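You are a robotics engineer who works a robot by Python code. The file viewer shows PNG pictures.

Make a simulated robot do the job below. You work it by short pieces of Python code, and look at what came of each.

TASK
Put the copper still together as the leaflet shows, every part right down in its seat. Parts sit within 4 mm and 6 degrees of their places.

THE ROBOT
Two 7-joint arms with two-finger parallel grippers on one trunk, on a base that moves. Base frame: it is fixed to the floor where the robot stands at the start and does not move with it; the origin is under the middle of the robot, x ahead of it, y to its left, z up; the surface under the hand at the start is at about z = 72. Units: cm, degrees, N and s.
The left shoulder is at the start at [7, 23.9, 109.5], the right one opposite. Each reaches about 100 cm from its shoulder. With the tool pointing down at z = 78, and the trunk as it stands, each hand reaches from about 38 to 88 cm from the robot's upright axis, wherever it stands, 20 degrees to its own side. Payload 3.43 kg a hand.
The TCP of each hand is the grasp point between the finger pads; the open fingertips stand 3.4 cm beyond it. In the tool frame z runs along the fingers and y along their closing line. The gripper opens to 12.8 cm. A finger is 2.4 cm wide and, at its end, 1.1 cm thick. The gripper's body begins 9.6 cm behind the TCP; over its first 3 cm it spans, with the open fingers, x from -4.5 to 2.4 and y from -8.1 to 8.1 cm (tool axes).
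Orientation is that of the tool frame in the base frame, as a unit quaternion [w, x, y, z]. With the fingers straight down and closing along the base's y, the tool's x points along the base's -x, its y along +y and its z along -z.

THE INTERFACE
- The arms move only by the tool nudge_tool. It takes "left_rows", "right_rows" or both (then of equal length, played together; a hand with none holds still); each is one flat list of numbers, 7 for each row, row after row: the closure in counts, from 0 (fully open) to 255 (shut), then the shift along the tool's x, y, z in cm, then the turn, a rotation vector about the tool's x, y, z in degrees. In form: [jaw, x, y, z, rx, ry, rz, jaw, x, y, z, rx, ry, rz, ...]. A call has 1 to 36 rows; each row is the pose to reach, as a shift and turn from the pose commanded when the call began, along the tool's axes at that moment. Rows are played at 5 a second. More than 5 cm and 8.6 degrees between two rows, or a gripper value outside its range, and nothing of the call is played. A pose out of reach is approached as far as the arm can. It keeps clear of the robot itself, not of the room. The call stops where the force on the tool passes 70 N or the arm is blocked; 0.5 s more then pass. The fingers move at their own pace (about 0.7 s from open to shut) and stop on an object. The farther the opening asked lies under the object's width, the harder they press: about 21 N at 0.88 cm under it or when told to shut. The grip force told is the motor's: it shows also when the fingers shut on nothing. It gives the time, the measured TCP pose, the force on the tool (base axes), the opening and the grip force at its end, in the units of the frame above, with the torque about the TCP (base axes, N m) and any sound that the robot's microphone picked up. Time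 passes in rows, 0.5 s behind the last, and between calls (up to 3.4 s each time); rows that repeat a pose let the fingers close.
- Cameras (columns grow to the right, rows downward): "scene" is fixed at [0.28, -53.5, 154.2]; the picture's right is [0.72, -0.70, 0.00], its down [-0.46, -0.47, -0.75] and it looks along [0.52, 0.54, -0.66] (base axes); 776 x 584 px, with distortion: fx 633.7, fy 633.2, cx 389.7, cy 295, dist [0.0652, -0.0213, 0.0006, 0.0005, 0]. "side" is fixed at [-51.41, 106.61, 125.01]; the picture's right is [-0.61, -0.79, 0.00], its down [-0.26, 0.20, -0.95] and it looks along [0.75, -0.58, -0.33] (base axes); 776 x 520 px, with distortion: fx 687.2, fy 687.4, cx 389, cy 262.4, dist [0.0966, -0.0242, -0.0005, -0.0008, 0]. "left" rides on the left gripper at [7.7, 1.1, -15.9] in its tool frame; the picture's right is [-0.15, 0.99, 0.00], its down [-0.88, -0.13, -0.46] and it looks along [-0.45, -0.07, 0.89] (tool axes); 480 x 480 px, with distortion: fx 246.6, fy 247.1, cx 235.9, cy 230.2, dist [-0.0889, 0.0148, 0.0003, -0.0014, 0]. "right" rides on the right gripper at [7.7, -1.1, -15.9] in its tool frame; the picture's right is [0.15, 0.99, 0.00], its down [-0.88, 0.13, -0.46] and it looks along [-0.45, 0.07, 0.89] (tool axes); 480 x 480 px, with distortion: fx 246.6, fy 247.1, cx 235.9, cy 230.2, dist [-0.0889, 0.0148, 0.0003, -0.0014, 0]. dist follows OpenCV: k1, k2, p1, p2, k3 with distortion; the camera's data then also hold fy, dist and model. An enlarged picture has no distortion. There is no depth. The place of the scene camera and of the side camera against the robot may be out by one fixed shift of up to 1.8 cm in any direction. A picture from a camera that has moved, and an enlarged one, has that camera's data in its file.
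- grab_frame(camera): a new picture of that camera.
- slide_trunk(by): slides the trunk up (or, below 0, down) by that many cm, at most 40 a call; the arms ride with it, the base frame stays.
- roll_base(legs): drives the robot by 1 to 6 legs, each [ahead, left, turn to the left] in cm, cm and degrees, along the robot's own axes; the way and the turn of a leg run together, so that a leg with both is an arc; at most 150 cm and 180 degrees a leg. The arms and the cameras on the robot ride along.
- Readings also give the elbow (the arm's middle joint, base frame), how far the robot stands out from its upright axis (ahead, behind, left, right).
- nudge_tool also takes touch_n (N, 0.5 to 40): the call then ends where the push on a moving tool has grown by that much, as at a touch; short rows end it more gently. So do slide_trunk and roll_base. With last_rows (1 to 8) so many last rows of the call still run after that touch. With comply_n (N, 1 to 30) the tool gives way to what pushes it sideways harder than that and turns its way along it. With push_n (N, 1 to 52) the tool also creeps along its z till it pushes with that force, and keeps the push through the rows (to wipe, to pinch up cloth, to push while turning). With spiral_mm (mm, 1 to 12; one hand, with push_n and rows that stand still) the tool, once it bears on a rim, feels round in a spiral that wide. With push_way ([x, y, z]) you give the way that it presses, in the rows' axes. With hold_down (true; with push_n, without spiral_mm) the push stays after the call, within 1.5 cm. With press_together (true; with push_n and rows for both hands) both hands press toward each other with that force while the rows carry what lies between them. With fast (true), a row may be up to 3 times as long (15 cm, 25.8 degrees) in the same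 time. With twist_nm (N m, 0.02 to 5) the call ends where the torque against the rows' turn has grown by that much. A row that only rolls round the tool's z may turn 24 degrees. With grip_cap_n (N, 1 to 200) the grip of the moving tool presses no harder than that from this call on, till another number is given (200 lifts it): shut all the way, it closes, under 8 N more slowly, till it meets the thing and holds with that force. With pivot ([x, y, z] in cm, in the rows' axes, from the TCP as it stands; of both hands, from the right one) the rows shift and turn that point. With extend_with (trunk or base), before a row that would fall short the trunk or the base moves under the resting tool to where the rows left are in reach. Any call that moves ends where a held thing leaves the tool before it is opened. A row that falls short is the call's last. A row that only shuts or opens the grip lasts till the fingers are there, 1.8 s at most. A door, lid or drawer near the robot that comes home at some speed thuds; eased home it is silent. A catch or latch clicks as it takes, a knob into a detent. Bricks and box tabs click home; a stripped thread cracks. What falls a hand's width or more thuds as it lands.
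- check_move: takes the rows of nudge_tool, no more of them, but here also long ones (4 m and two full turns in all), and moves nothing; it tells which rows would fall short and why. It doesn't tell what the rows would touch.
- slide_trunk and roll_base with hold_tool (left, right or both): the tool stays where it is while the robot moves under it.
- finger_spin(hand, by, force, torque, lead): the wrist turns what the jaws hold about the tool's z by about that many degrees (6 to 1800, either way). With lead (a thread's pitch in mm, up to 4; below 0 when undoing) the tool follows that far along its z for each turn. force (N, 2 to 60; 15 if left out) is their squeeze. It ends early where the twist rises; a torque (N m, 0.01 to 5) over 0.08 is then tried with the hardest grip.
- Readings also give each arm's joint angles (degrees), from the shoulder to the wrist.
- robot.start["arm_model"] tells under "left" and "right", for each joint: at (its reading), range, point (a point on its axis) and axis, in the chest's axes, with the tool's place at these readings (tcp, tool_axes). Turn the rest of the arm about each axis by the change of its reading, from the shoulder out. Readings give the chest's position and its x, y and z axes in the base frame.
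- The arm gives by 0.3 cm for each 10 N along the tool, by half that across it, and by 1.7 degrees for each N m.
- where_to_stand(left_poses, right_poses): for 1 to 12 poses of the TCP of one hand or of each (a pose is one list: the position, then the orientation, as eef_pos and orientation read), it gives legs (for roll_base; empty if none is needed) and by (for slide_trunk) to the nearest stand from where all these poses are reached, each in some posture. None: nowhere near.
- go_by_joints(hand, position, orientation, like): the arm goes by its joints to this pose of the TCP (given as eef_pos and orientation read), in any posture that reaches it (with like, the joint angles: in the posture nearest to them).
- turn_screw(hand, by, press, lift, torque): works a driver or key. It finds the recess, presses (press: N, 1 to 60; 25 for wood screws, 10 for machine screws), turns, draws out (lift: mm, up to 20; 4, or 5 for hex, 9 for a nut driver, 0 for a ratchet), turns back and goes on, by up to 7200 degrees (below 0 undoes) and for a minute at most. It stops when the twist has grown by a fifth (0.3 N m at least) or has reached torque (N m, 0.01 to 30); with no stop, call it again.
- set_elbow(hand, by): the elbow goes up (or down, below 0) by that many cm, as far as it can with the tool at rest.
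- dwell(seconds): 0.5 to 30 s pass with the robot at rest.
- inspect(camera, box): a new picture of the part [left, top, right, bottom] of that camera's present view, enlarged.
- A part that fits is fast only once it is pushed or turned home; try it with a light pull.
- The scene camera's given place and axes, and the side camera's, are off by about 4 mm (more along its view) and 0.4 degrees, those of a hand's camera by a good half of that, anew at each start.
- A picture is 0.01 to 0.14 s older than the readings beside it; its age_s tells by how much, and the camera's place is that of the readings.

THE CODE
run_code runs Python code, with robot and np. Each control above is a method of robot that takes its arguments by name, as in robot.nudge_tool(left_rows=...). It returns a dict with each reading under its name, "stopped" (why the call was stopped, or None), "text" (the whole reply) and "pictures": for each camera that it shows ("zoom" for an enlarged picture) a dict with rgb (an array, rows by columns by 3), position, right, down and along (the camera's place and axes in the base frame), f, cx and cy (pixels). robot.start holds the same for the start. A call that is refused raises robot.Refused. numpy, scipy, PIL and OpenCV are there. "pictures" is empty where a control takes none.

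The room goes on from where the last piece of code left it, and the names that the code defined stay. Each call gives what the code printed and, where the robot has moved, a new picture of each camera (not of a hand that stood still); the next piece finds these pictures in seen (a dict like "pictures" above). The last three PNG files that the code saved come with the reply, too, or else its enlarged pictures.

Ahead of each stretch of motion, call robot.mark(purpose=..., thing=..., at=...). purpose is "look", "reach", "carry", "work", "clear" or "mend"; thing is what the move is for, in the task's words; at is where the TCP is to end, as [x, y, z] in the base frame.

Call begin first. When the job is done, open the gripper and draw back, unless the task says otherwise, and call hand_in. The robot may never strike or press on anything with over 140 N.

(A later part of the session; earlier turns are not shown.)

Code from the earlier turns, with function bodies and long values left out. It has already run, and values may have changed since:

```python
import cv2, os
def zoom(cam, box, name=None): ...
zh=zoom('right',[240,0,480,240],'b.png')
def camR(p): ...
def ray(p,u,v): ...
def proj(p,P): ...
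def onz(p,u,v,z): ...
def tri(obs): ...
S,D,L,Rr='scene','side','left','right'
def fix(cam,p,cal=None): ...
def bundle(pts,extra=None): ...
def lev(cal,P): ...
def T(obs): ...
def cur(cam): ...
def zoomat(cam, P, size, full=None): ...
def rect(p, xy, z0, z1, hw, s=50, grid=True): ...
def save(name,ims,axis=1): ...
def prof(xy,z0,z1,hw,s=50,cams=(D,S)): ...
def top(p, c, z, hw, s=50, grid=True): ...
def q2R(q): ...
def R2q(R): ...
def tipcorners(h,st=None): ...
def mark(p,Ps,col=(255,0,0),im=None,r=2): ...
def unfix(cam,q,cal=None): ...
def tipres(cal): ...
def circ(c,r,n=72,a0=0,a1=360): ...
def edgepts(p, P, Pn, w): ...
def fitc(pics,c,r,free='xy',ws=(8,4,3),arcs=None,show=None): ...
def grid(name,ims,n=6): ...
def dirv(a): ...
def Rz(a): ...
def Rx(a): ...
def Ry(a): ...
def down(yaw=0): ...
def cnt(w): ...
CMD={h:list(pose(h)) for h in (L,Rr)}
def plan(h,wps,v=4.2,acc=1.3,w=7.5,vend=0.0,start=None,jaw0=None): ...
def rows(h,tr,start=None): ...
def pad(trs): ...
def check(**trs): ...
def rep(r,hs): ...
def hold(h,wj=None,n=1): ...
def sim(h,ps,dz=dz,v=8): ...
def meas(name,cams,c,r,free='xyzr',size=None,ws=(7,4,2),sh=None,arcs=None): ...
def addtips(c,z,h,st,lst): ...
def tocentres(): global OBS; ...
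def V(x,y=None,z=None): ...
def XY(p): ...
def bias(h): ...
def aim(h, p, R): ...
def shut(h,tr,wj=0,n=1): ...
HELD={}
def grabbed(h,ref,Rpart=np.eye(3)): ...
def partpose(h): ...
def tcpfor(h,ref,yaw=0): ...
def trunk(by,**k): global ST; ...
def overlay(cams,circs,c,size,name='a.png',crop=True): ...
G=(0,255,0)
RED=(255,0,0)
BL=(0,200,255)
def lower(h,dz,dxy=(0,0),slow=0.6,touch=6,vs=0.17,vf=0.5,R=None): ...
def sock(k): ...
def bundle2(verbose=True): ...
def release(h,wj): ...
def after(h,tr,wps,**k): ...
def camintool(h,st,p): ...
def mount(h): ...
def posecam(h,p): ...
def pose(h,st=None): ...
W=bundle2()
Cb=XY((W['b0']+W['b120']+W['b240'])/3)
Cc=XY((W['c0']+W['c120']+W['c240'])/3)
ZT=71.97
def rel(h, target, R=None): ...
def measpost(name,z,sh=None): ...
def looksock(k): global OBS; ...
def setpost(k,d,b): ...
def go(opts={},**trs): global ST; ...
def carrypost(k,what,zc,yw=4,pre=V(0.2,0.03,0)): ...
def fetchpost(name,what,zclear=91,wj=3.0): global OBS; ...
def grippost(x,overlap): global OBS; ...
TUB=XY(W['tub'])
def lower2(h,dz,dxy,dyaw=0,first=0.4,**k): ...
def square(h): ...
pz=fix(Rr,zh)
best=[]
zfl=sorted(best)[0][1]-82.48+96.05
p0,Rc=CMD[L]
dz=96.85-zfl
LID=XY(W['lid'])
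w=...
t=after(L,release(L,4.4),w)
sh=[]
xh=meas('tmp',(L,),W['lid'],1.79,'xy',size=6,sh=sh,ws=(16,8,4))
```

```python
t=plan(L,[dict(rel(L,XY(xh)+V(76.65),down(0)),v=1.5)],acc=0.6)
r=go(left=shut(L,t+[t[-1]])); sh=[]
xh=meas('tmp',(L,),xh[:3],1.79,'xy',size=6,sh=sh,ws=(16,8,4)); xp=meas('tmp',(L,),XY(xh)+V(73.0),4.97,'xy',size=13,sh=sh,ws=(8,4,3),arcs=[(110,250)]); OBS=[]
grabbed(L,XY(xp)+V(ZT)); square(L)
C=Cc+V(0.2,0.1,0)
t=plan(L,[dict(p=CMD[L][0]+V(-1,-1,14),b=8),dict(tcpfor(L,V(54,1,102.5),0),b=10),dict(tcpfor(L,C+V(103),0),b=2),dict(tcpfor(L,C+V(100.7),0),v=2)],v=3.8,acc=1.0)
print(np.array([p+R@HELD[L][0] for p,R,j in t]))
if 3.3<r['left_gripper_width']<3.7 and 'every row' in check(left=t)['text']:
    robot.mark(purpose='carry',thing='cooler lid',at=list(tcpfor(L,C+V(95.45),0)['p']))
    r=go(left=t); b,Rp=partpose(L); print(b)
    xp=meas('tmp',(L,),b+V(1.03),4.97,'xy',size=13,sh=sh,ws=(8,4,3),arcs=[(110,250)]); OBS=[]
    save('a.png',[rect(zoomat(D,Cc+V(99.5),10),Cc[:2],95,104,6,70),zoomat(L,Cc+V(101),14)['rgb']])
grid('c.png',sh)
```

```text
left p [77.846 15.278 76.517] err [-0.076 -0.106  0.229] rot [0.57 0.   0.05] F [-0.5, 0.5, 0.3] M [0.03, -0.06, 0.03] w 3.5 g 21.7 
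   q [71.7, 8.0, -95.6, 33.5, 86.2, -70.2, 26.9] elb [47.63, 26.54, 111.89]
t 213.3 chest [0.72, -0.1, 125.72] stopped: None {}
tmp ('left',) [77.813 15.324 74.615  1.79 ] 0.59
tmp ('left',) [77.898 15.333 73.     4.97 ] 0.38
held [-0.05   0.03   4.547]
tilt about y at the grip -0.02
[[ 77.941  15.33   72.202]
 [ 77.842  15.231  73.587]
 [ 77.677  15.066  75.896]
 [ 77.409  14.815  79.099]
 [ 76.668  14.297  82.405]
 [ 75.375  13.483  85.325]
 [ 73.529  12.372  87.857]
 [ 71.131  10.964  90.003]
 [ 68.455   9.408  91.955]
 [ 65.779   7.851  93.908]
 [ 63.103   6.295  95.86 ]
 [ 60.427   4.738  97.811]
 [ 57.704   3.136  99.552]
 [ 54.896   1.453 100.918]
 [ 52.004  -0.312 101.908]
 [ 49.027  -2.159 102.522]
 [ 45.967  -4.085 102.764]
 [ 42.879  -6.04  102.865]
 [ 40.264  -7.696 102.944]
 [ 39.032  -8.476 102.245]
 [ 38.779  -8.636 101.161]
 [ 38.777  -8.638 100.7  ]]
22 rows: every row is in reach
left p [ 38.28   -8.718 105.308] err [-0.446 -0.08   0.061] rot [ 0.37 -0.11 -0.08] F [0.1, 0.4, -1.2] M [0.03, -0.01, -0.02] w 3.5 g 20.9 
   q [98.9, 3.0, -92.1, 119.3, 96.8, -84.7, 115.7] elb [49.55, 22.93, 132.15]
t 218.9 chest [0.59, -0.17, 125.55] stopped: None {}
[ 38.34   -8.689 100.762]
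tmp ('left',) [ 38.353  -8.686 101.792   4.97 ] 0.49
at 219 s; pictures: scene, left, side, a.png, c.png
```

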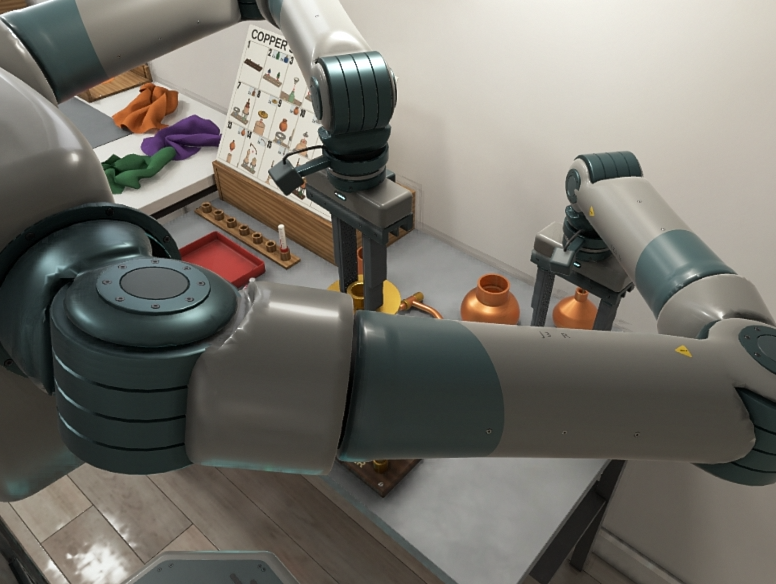

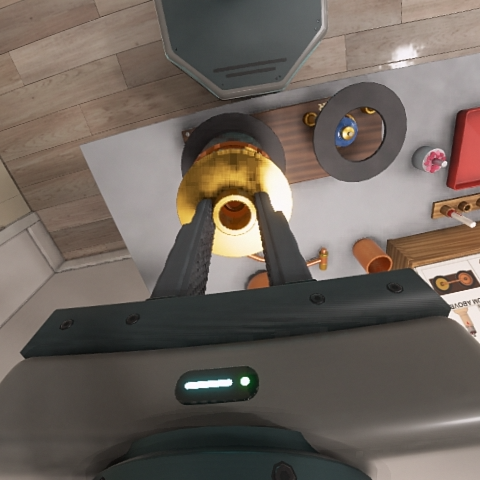

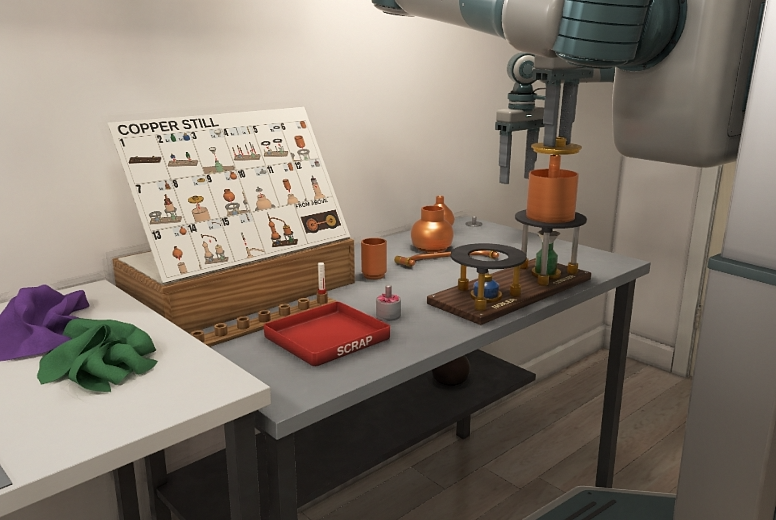

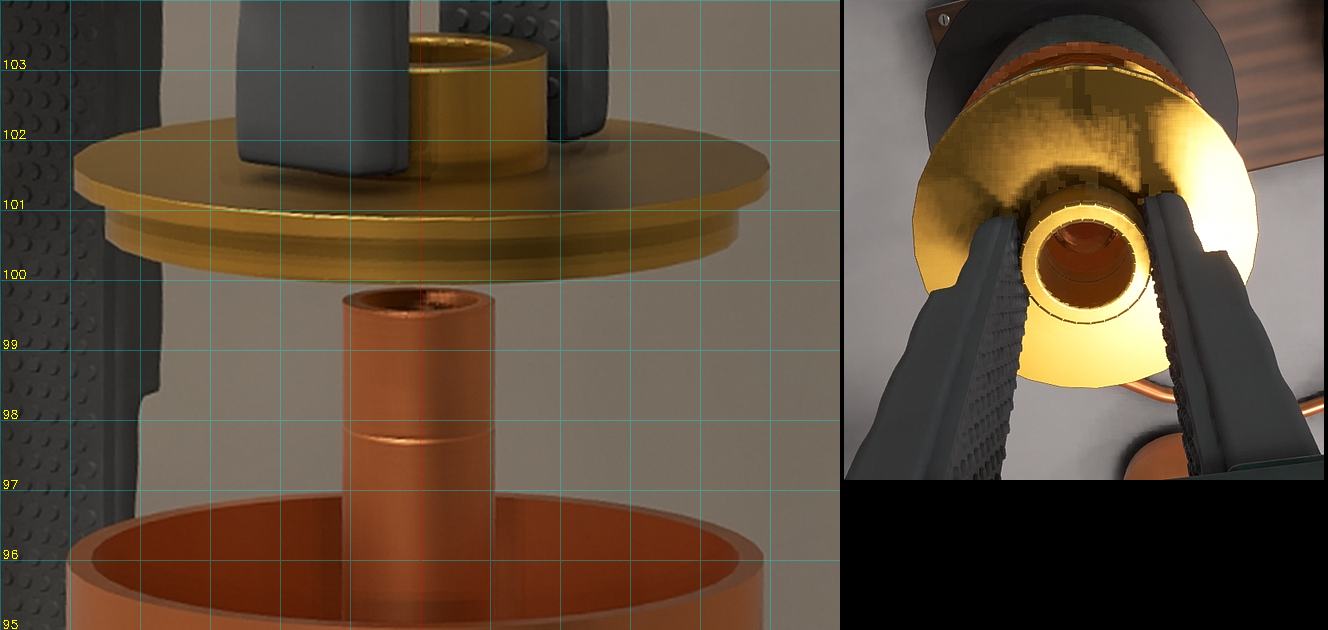

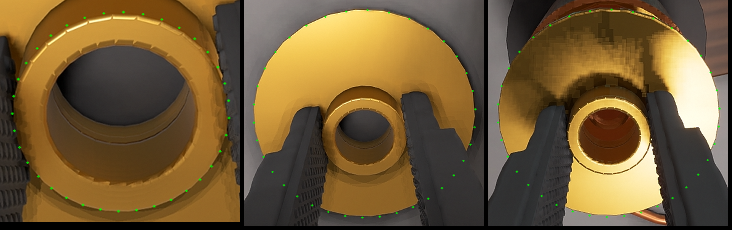

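```python
p=zoomat(L,Cc+V(-3,0,96),10)
xo,e=fitc([p],V(38.42,-8.7,96.05),4.97,'xy',ws=(8,4,2),arcs=[(135,235)]); print(xo,e); d=xo[:2]-xp[:2]; print(d)
save('b.png',mark(p,circ(xo[:3],4.97,60),G,r=1))
if np.linalg.norm(d)<0.25:
    p0=CMD[L][0]; dd=V(0.05,0.02,0)
    t=plan(L,[dict(p=p0+dd+V(-0.4),v=0.3,b=0.2),dict(p=p0+dd+V(-1.6),v=0.3,b=0.01),dict(p=p0+dd+V(-0.03,0,-4.3),v=0.5,b=0.01),dict(p=p0+dd+V(-0.05,0,-5.65),v=0.17)],acc=0.4,vend=0.12)
    r=go(dict(touch_n=7),left=t); print(partpose(L)[0])
    save('a.png',[rect(zoomat(D,Cc+V(97),9),Cc[:2],93,101,6,70),zoomat(L,Cc+V(96),14)['rgb']])
```

```text
[38.475 -8.753 96.05   4.97 ] 0.24
[ 0.123 -0.067]
left p [38.305 -8.675 99.955] err [-0.422 -0.057  0.358] rot [ 0.14 -0.13 -0.09] F [0.3, -0.6, 5.1] M [-0.02, 0.03, 0.01] w 3.5 g 21.1 
   q [94.2, 2.6, -96.9, 119.5, 90.1, -82.4, 116.5] elb [50.06, 22.81, 127.9]
t 223.2 chest [0.56, -0.16, 125.57] stopped: None {}
[38.365 -8.664 95.408]
at 223 s; pictures: scene, left, side, b.png, a.png
```

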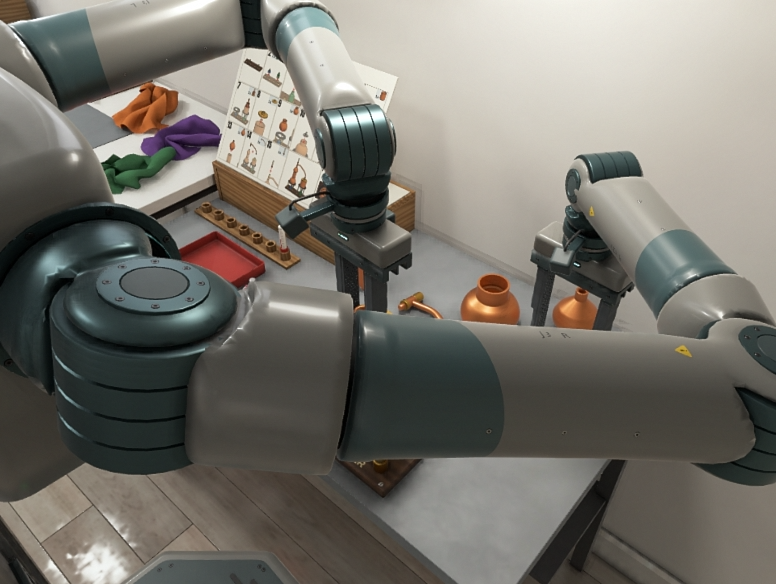

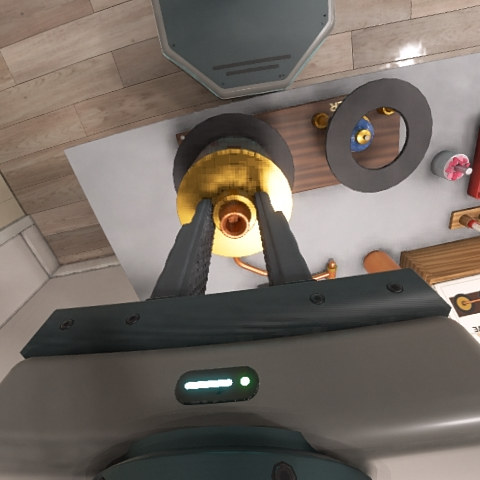

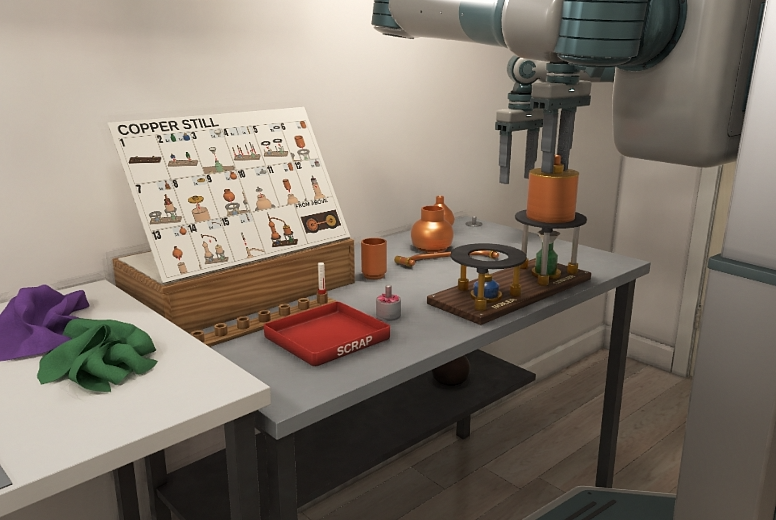

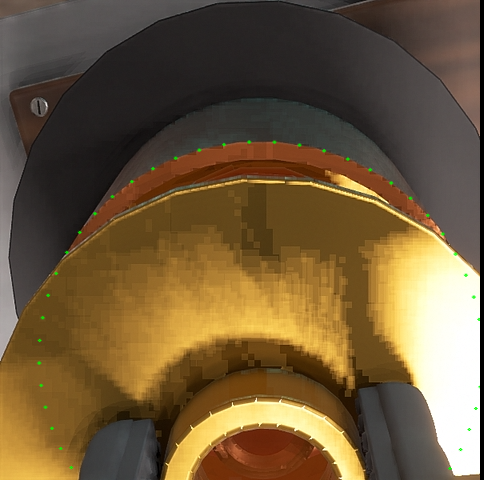

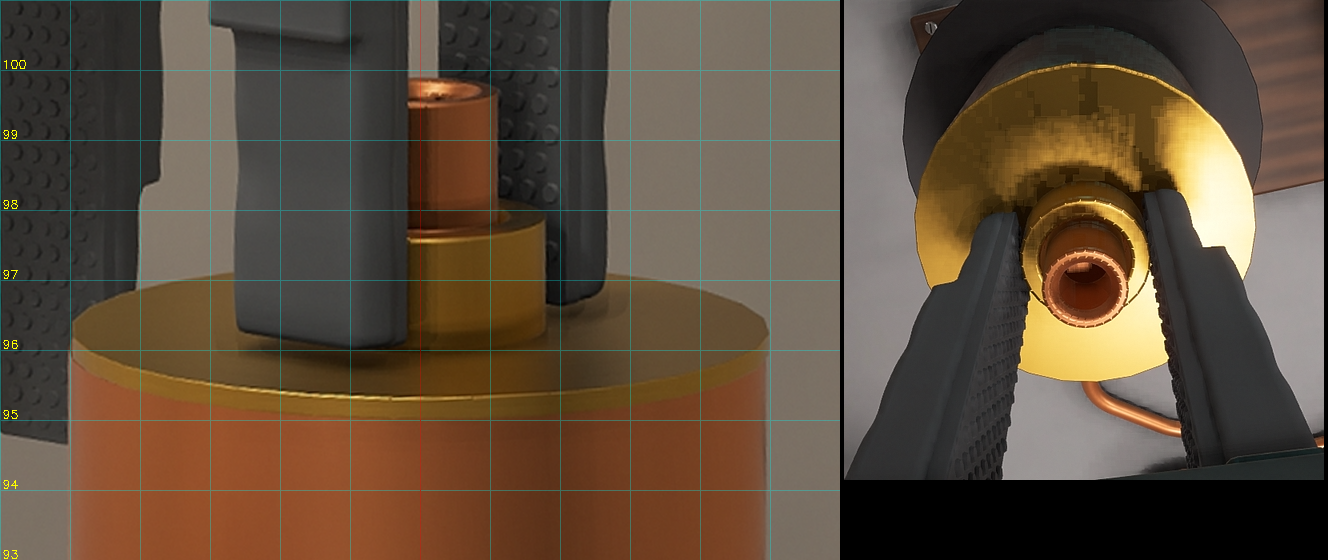

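```python
BO=XY(W['boiler']); print(meas('tmp',(S,),W['boiler'],2.48,'xy',size=7)[:2]-BO[:2]); OBS=[]
tl=after(L,release(L,6.0),[dict(p=XY(CMD[L][0])+V(106.5),b=2.5),dict(p=V(59,28,104),j=8)])
tr=plan(Rr,[dict(p=BO+V(0.2,-1,92),b=4),dict(p=BO+V(0.2,0,87.2),v=2)],v=3)
tr=hold(Rr,n=max(0,len(tl)-len(tr)))+tr
if 'every row' in check(left=tl,right=tr)['text']:
    robot.mark(purpose='reach',thing='boiler',at=list(BO+V(83.3)))
    r=go(left=tl,right=tr); sh=[]
    xb=meas('tmp',(Rr,),W['boiler'],2.48,'xy',size=7,sh=sh,ws=(16,8,4)); OBS=[]; grid('c.png',sh)
    p=zoomat(Rr,BO+V(81),8); im=p['rgb'].copy()
    for zz,col in ((80.0,RED),(79.5,BL)): im=mark(p,circ(XY(xb)+V(zz),2.48,40),col,im,1)
    save('a.png',cv2.resize(im,None,fx=1.6,fy=1.6,interpolation=cv2.INTER_CUBIC)); pBoil=p
```

```text
tmp ('scene',) [72.287 -5.401 82.416  2.48 ] 0.26
[-0.001  0.004]
16 rows: every row is in reach
left p [ 58.808  27.695 104.277] err [-0.192 -0.305  0.277] rot [ 0.14 -0.07 -0.11] F [-0.7, 1.0, 0.1] M [0.04, -0.01, -0.03] w 7.99 g 0.1 
   q [95.4, 49.2, -93.7, 106.7, 93.1, -89.4, 57.3] elb [37.26, 54.29, 128.23]
right p [72.35  -5.18  87.028] err [-0.137  0.226 -0.172] rot [-0.15  0.07  0.02] F [0.1, -1.0, -0.3] M [-0.02, -0.04, 0.03] w 7.97 g 0.1 
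   q [74.5, 11.3, -84.5, 62.3, -104.8, 85.0, -129.2] elb [48.23, -28.84, 114.53]
t 228.4 chest [0.71, 0.06, 125.62] stopped: None {}
tmp ('right',) [72.402 -5.524 82.416  2.48 ] 0.25
at 228 s; pictures: scene, right, left, side, c.png, a.png
```

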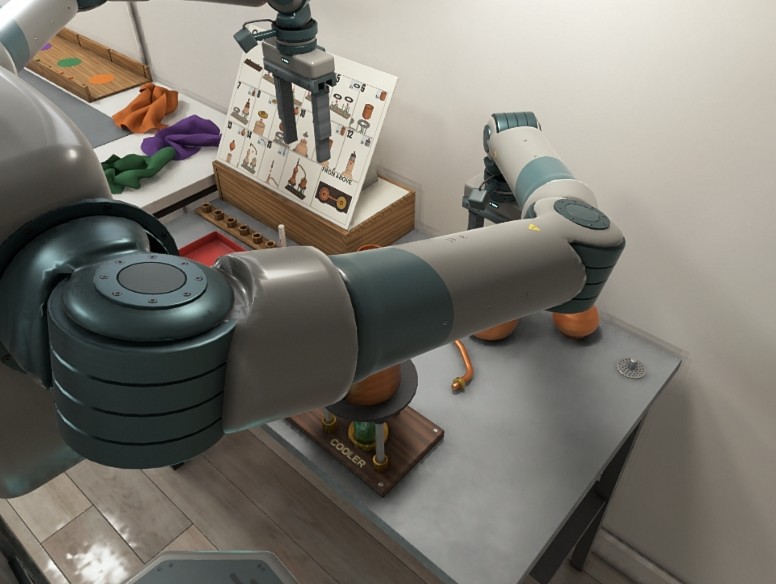

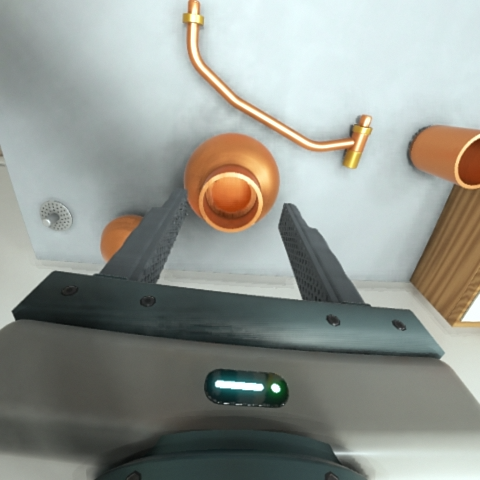

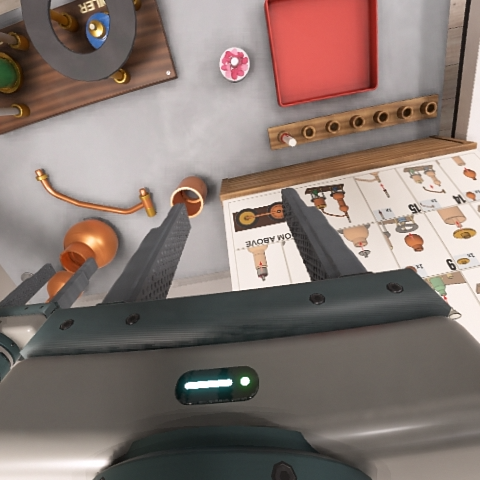

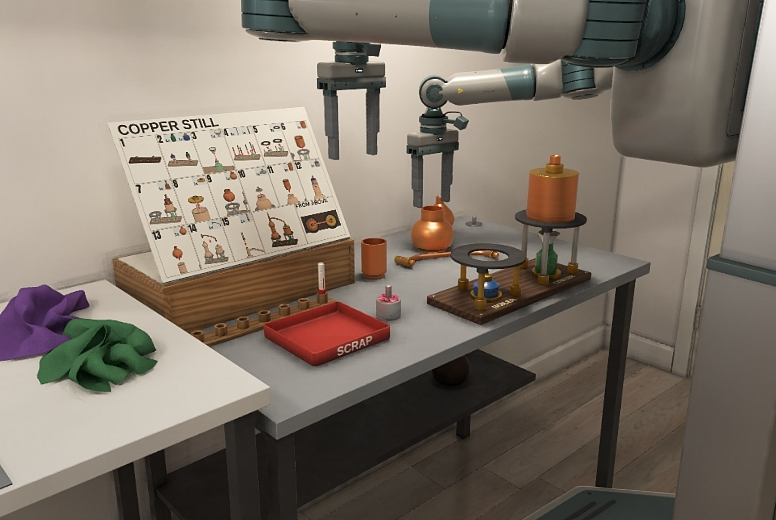

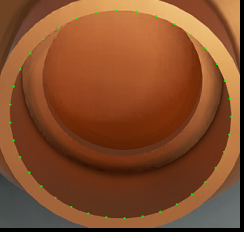

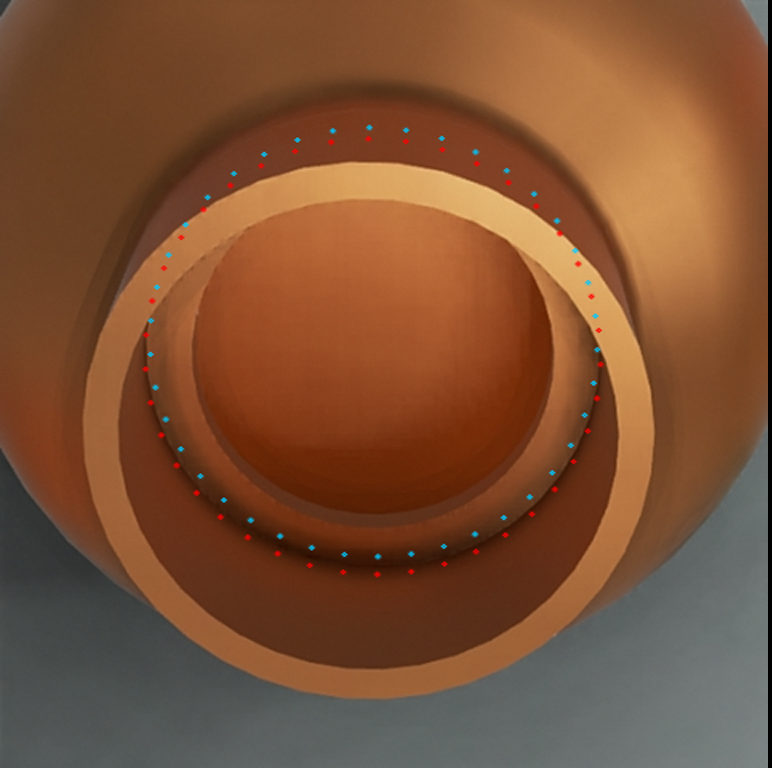

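```python
t=plan(Rr,[dict(rel(Rr,XY(xb)+V(83.4),down(0)),v=1.5)],acc=0.6)
r=go(right=shut(Rr,t+[t[-1]])); sh=[]
xb=meas('tmp',(Rr,),xb[:3],2.48,'xy',size=7,sh=sh,ws=(16,8,4)); OBS=[]
grabbed(Rr,XY(xb)+V(ZT)); square(Rr)
C=Cb+V(0.2,0.0,0)
t=plan(Rr,[dict(p=CMD[Rr][0]+V(13),b=7),dict(tcpfor(Rr,V(52,8,86.3),0),b=8),dict(tcpfor(Rr,C+V(86.3),0),b=2),dict(tcpfor(Rr,C+V(83.7),0),v=2)],v=3.8,acc=1.0)
print(np.array([p+R@HELD[Rr][0] for p,R,j in t]))
if 5.4<r['right_gripper_width']<5.8 and 'every row' in check(right=t)['text']:
    robot.mark(purpose='carry',thing='boiler',at=list(tcpfor(Rr,C+V(81.6),0)['p']))
    r=go(right=t); b,Rp=partpose(Rr); print(b)
    xb=meas('tmp',(Rr,),b+Rp[:,2]*10.4,2.48,'xy',size=7,sh=sh,ws=(16,8,4))
    x=meas('tmp',(Rr,),Cb+V(82.78),7.34,'xy',size=18,sh=sh,ws=(10,5,3),arcs=[(100,260)]); print('to go',x[:2]-xb[:2],x[:2]-b[:2]); OBS=[]
    save('a.png',rect(zoomat(D,Cb+V(87),16),Cb[:2],79,96,8,50))
grid('c.png',sh)
```

```text
right p [72.247 -5.687 83.284] err [-0.292  0.062 -0.288] rot [-0.16  0.11  0.06] F [-1.4, 0.2, 0.8] M [-0.06, 0.0, -0.04] w 5.66 g 20.6 
   q [72.1, 10.7, -85.6, 59.3, -106.0, 81.8, -131.0] elb [47.72, -28.65, 112.85]
t 230.8 chest [0.69, 0.08, 125.62] stopped: None {}
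tmp ('right',) [72.25  -5.71  82.416  2.48 ] 0.64
held [-0.012 -0.02  11.314]
tilt about y at the grip 0.04
[[72.565 -5.719 72.732]
 [72.565 -5.719 74.154]
 [72.565 -5.719 76.524]
 [72.491 -5.67  79.752]
 [71.738 -5.167 82.584]
 [70.172 -4.123 84.479]
 [67.794 -2.537 85.438]
 [64.772 -0.52  85.653]
 [61.697  1.531 85.809]
 [58.623  3.582 85.965]
 [55.498  5.514 86.106]
 [52.24   7.135 86.209]
 [48.848  8.441 86.273]
 [45.322  9.433 86.299]
 [41.728 10.213 86.3  ]
 [38.809 10.842 86.26 ]
 [37.573 11.108 85.386]
 [37.368 11.153 84.174]
 [37.368 11.153 83.7  ]]
19 rows: every row is in reach
right p [37.061 11.062 94.797] err [-0.295 -0.091 -0.217] rot [-0.21 -0.09  0.15] F [-0.1, 0.8, -2.0] M [0.03, 0.0, 0.01] w 5.65 g 20.6 
   q [75.7, -0.4, -90.0, 116.7, -103.0, 96.6, -63.8] elb [48.35, -20.29, 115.49]
t 235.1 chest [0.44, 0.32, 125.87] stopped: None {}
[37.09  11.021 83.484]
tmp ('right',) [37.083 11.041 93.883  2.48 ] 0.25
tmp ('right',) [37.175 10.944 82.78   7.34 ] 0.26
to go [ 0.092 -0.097] [ 0.085 -0.077]
at 235 s; pictures: scene, right, side, a.png, c.png
```

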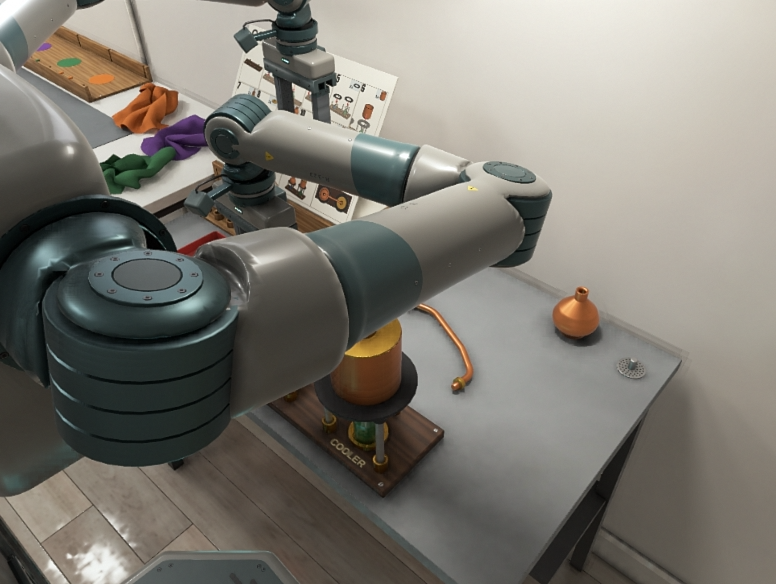

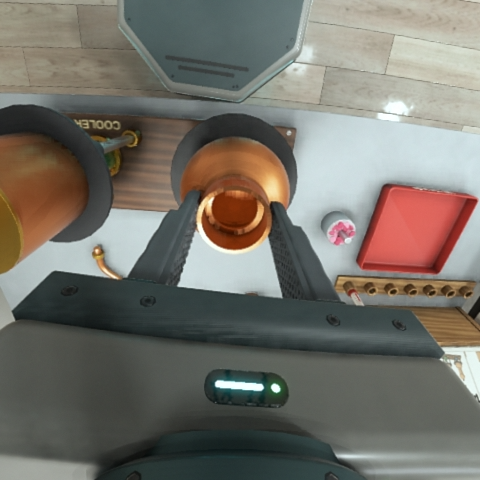

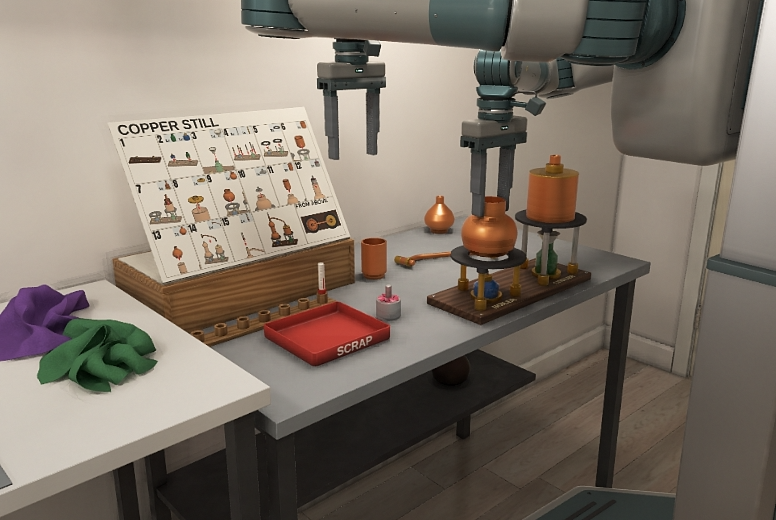

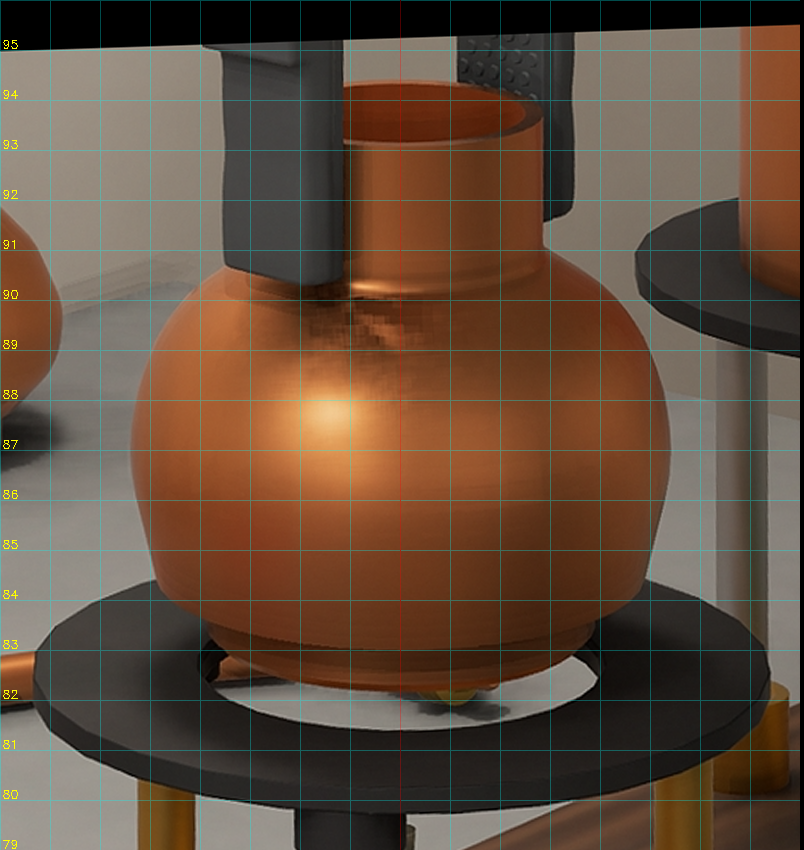

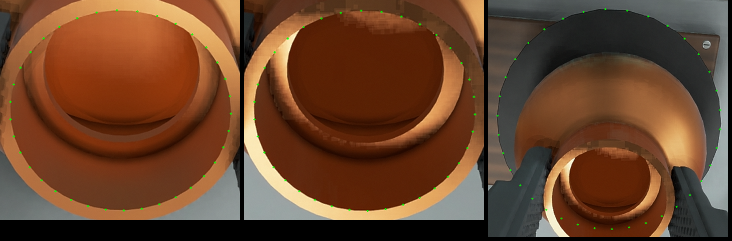

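```python
r=lower(Rr,83.4-81.58+0.35,(0.05,-0.07),touch=8)
save('a.png',rect(zoomat(D,Cb+V(87),16),Cb[:2],79,95,8,50))
```

```text
right p [37.169 11.25  92.929] err [-0.237  0.168  0.   ] rot [-0.3  -0.11  0.11] F [0.3, 0.1, 0.0] M [-0.08, -0.08, -0.02] w 5.65 g 21.1 
   q [74.5, -0.2, -91.7, 115.8, -105.0, 95.6, -64.6] elb [48.11, -20.24, 114.4]
t 237.6 chest [0.43, 0.31, 125.86] stopped: stopped in row 8 (right hand): the force on the tool changed by as much as was asked; the commanded pose now lies on the row's line, as far along as the tool got {}
part at [37.202 11.19  81.615]
at 238 s; pictures: scene, right, side, a.png
```

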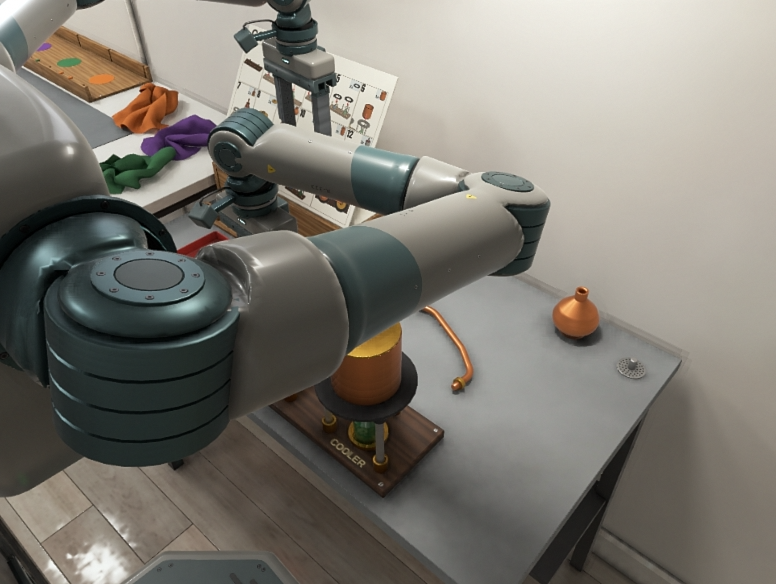

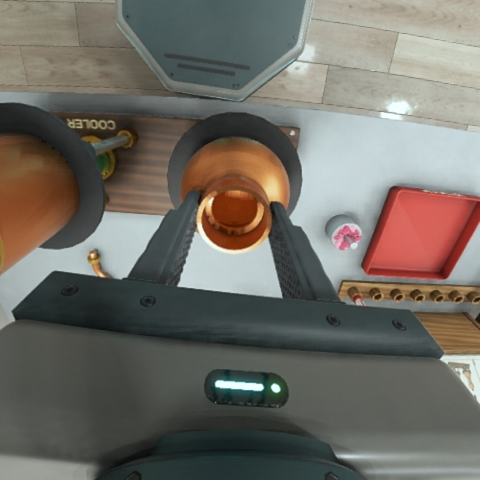

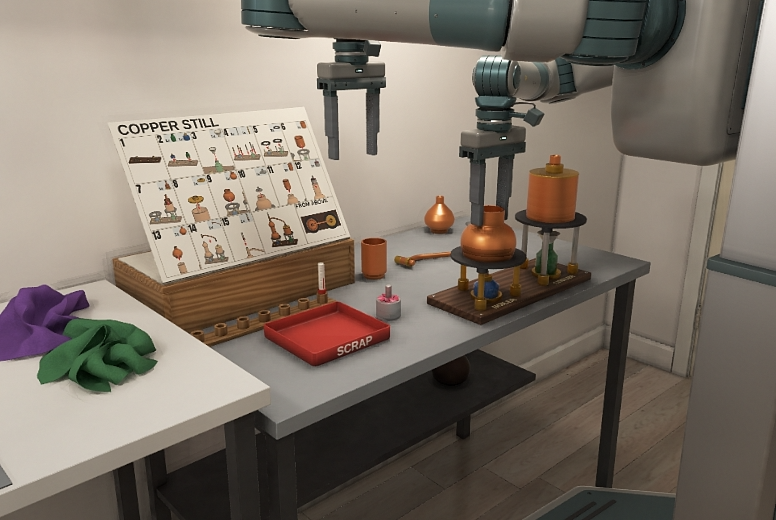

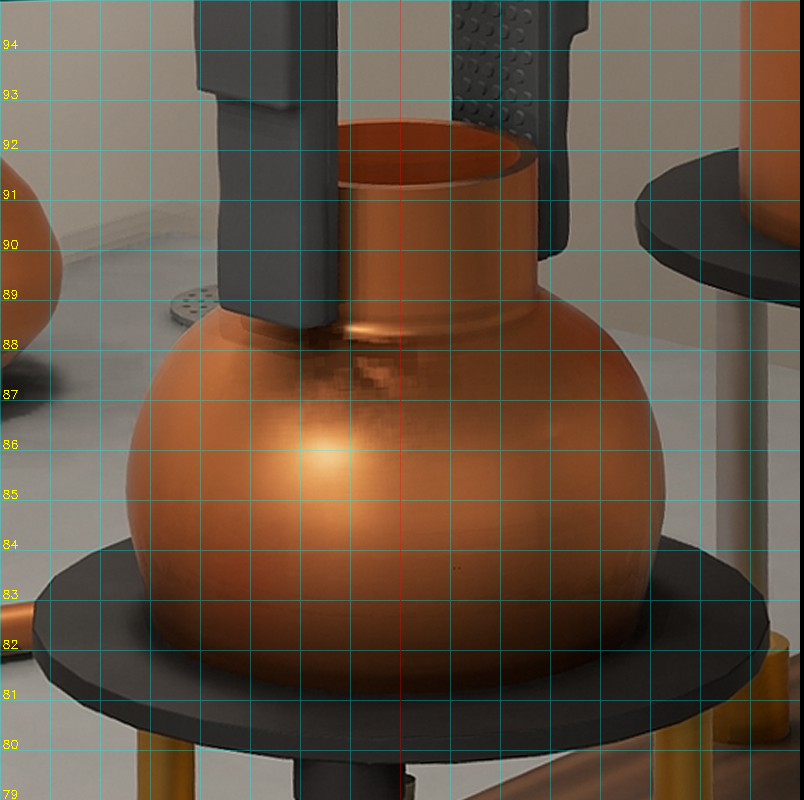

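```python
SV=XY(W['sieve']); print(meas('tmp',(S,),W['sieve'],2.38,'xy',size=7)[:2]-SV[:2]); OBS=[]
t=after(Rr,release(Rr,7.6),[dict(p=XY(CMD[Rr][0])+V(98.5),b=2.5),dict(p=V(55,0,98),b=12),dict(p=SV+V(0.2,0,93.3),j=3.2)])
if 'every row' in check(right=after(Rr,t,[dict(p=SV+V(0.4,0,90))]))['text']:
    robot.mark(purpose='reach',thing='sieve',at=list(SV+V(76.3)))
    r=go(right=t); r=trunk(-14); sh=[]
    xs=meas('tmp',(Rr,),W['sieve'],2.38,'xy',size=7,sh=sh,ws=(16,8,4)); OBS=[]; grid('c.png',sh)
```

```text
tmp ('scene',) [ 81.515 -29.476  72.343   2.38 ] 0.23
[-0.007 -0.003]
25 rows: every row is in reach
right p [ 81.486 -29.374  93.432] err [-0.236  0.099  0.132] rot [-0.13 -0.03  0.16] F [0.4, -0.1, -0.2] M [-0.01, 0.02, 0.0] w 3.17 g 0.0 
   q [81.7, 20.5, -84.3, 37.4, -97.1, 85.2, -163.4] elb [47.79, -35.96, 120.42]
t 243.0 chest [0.65, 0.1, 125.9] stopped: None {}
left p [58.807 27.763 90.301] err [-0.193 -0.237  0.301] rot [ 0.18 -0.04 -0.13] F [0.2, 0.1, -0.5] M [0.01, -0.01, -0.01] w 7.99 g 0.1 
   q [95.6, 49.2, -94.4, 106.7, 93.1, -88.7, 57.2] elb [37.78, 54.15, 114.96]
right p [ 81.497 -29.314  79.503] err [-0.225  0.159  0.203] rot [-0.07 -0.11  0.19] F [-0.4, 0.0, 0.1] M [0.0, 0.0, 0.01] w 3.17 g 0.0 
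   q [81.4, 20.3, -83.2, 37.3, -98.1, 85.5, -163.5] elb [47.68, -35.88, 106.49]
t 245.6 chest [0.56, 0.04, 112.07] stopped: None {}
tmp ('right',) [ 81.603 -29.693  72.343   2.38 ] 0.55
at 246 s; pictures: scene, right, left, side, c.png
```

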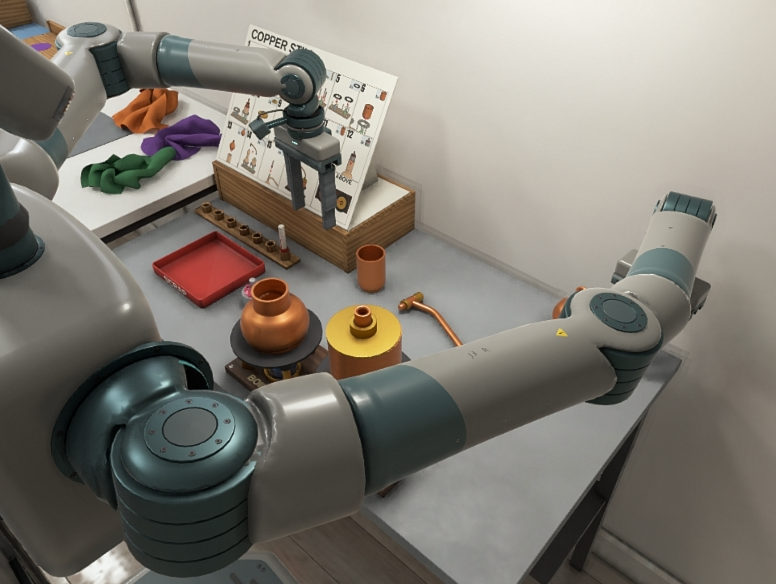

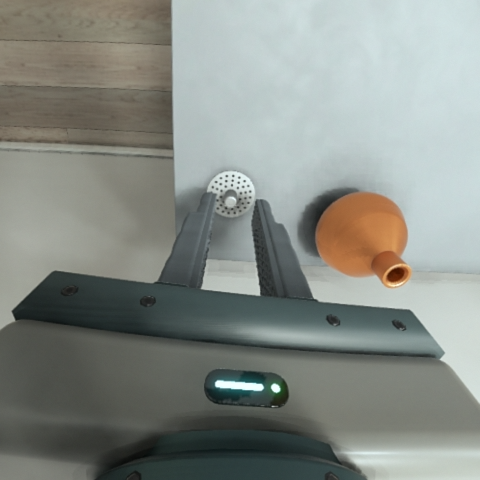

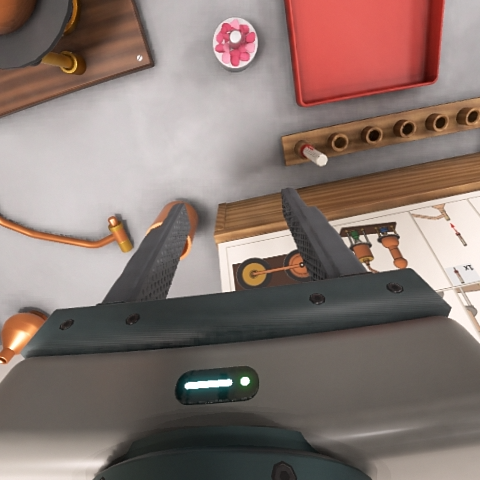

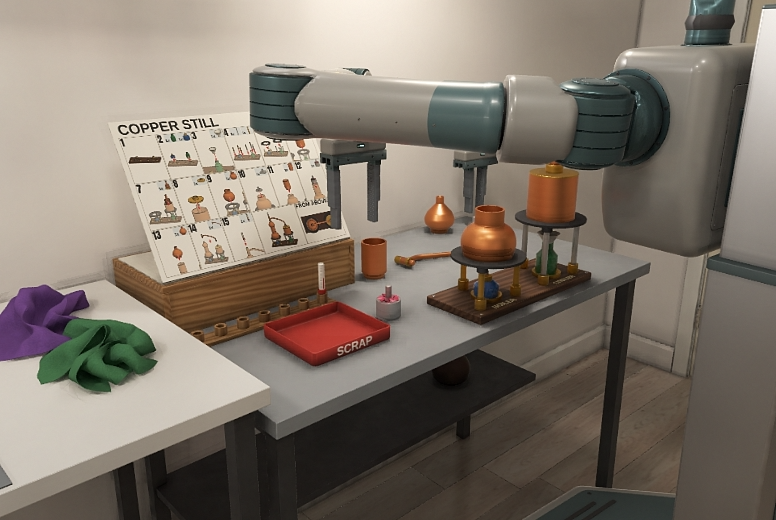

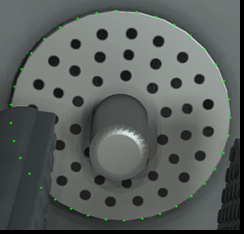

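```python
sh=[]
BT=meas('tmp',(S,D),Cb+V(0.05,0.05,91.95),2.48,'xyz',size=7,sh=sh); CT=meas('tmp',(S,),Cc+V(99.7),1.08,'xy',size=5,sh=sh)
t=plan(Rr,[dict(rel(Rr,XY(xs)+V(76.35),down(0)),v=1.5)],acc=0.6)
r=go(right=shut(Rr,t+[t[-1]]))
xs=meas('tmp',(Rr,),xs[:3],2.38,'xy',size=7,sh=sh,ws=(16,8,4),arcs=[(110,250)]); OBS=[]
grabbed(Rr,XY(xs)+V(72.02)); square(Rr)
if 1.0<r['right_gripper_width']<1.3:
    C=XY(BT)+V(0.25,-0.1,0)
    robot.mark(purpose='carry',thing='sieve',at=list(tcpfor(Rr,C+V(89.3),0)['p']))
    trunk(16)
    t=plan(Rr,[dict(tcpfor(Rr,V(54,3,95),0),b=14),dict(tcpfor(Rr,C+V(95.2),0),b=2),dict(tcpfor(Rr,C+V(92.9),0),v=2)],v=4,acc=1.1)
    print(np.array([p+R@HELD[Rr][0] for p,R,j in t]))
    if 'every row' in check(right=t)['text']:
        r=go(right=t); b,Rp=partpose(Rr); print(b)
        p=zoomat(Rr,XY(BT)+V(92.4),8)
        xs,e=fitc([p],b+V(0.3),2.38,'xy',ws=(8,4,3),arcs=[(105,255)]); print(xs,e)
        xo,e=fitc([p],BT[:3]+V(-0.08,-0.1,0),2.83,'xy',ws=(10,5,3),arcs=[(105,255)]); print(xo,e,'to go',xo[:2]-xs[:2])
        im=mark(p,circ(xs[:3],2.38,40),RED,r=1); im=mark(p,circ(xo[:3],2.83,40),G,im,1)
        save('a.png',[im,rect(zoomat(D,XY(BT)+V(93),8),BT[:2],90,96,4,80)])
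grid('c.png',sh)
```

```text
tmp ('scene', 'side') [37.216 11.189 91.948  2.48 ] 0.25
tmp ('scene',) [38.529 -8.593 99.7    1.08 ] 0.29
right p [ 81.736 -29.649  76.27 ] err [-0.092  0.203  0.123] rot [-0.13  0.03 -0.06] F [0.3, -0.7, -0.1] M [-0.01, 0.01, -0.01] w 1.07 g 21.3 
   q [79.3, 18.3, -83.5, 32.1, -98.1, 82.9, -166.2] elb [48.02, -34.46, 104.51]
t 247.6 chest [0.56, 0.05, 112.06] stopped: None {}
tmp ('right',) [ 81.705 -29.653  72.343   2.38 ] 0.3
held [0.02 0.   4.25]
tilt about y at the grip 0.14
left p [ 58.891  27.64  106.173] err [-0.109 -0.36   0.173] rot [ 0.15 -0.04 -0.01] F [0.4, -0.2, 1.3] M [0.02, -0.01, 0.0] w 7.99 g 0.1 
   q [95.8, 49.2, -94.6, 106.9, 93.2, -88.7, 57.3] elb [37.35, 54.64, 130.88]
right p [ 81.555 -29.792  92.385] err [-0.273  0.06   0.238] rot [-0.15  0.07 -0.04] F [-0.2, -0.4, 0.4] M [-0.03, 0.0, 0.01] w 1.07 g 20.9 
   q [79.4, 18.6, -83.5, 32.6, -98.1, 83.1, -165.8] elb [48.15, -34.47, 120.75]
t 250.5 chest [0.63, 0.08, 127.96] stopped: None {}
[[ 81.455 -29.439  87.985]
 [ 80.42  -28.216  88.249]
 [ 78.696 -26.179  88.69 ]
 [ 76.32  -23.372  89.297]
 [ 73.791 -20.384  89.943]
 [ 71.263 -17.396  90.589]
 [ 68.734 -14.409  91.235]
 [ 66.205 -11.421  91.881]
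 [ 63.677  -8.433  92.527]
 [ 61.148  -5.446  93.174]
 [ 58.592  -2.491  93.804]
 [ 55.842   0.231  94.321]
 [ 52.869   2.684  94.708]
 [ 49.672   4.869  94.965]
 [ 46.252   6.786  95.092]
 [ 42.691   8.533  95.137]
 [ 39.528  10.08   95.175]
 [ 37.85   10.902  94.617]
 [ 37.472  11.086  93.434]
 [ 37.466  11.089  92.9  ]]
20 rows: every row is in reach
right p [37.177 11.225 97.174] err [-0.309  0.135  0.024] rot [-0.04  0.04  0.12] F [-0.3, 0.1, -0.6] M [0.03, -0.02, 0.01] w 1.07 g 20.6 
   q [76.1, -0.4, -89.5, 116.6, -102.5, 96.7, -64.0] elb [48.66, -20.33, 117.81]
t 255.6 chest [0.47, 0.33, 127.9] stopped: None {}
[37.154 11.222 92.924]
[37.164 11.228 93.224  2.38 ] 0.38
[37.252 11.148 91.948  2.83 ] 0.26 to go [ 0.088 -0.08 ]
at 256 s; pictures: scene, right, left, side, a.png, c.png
```

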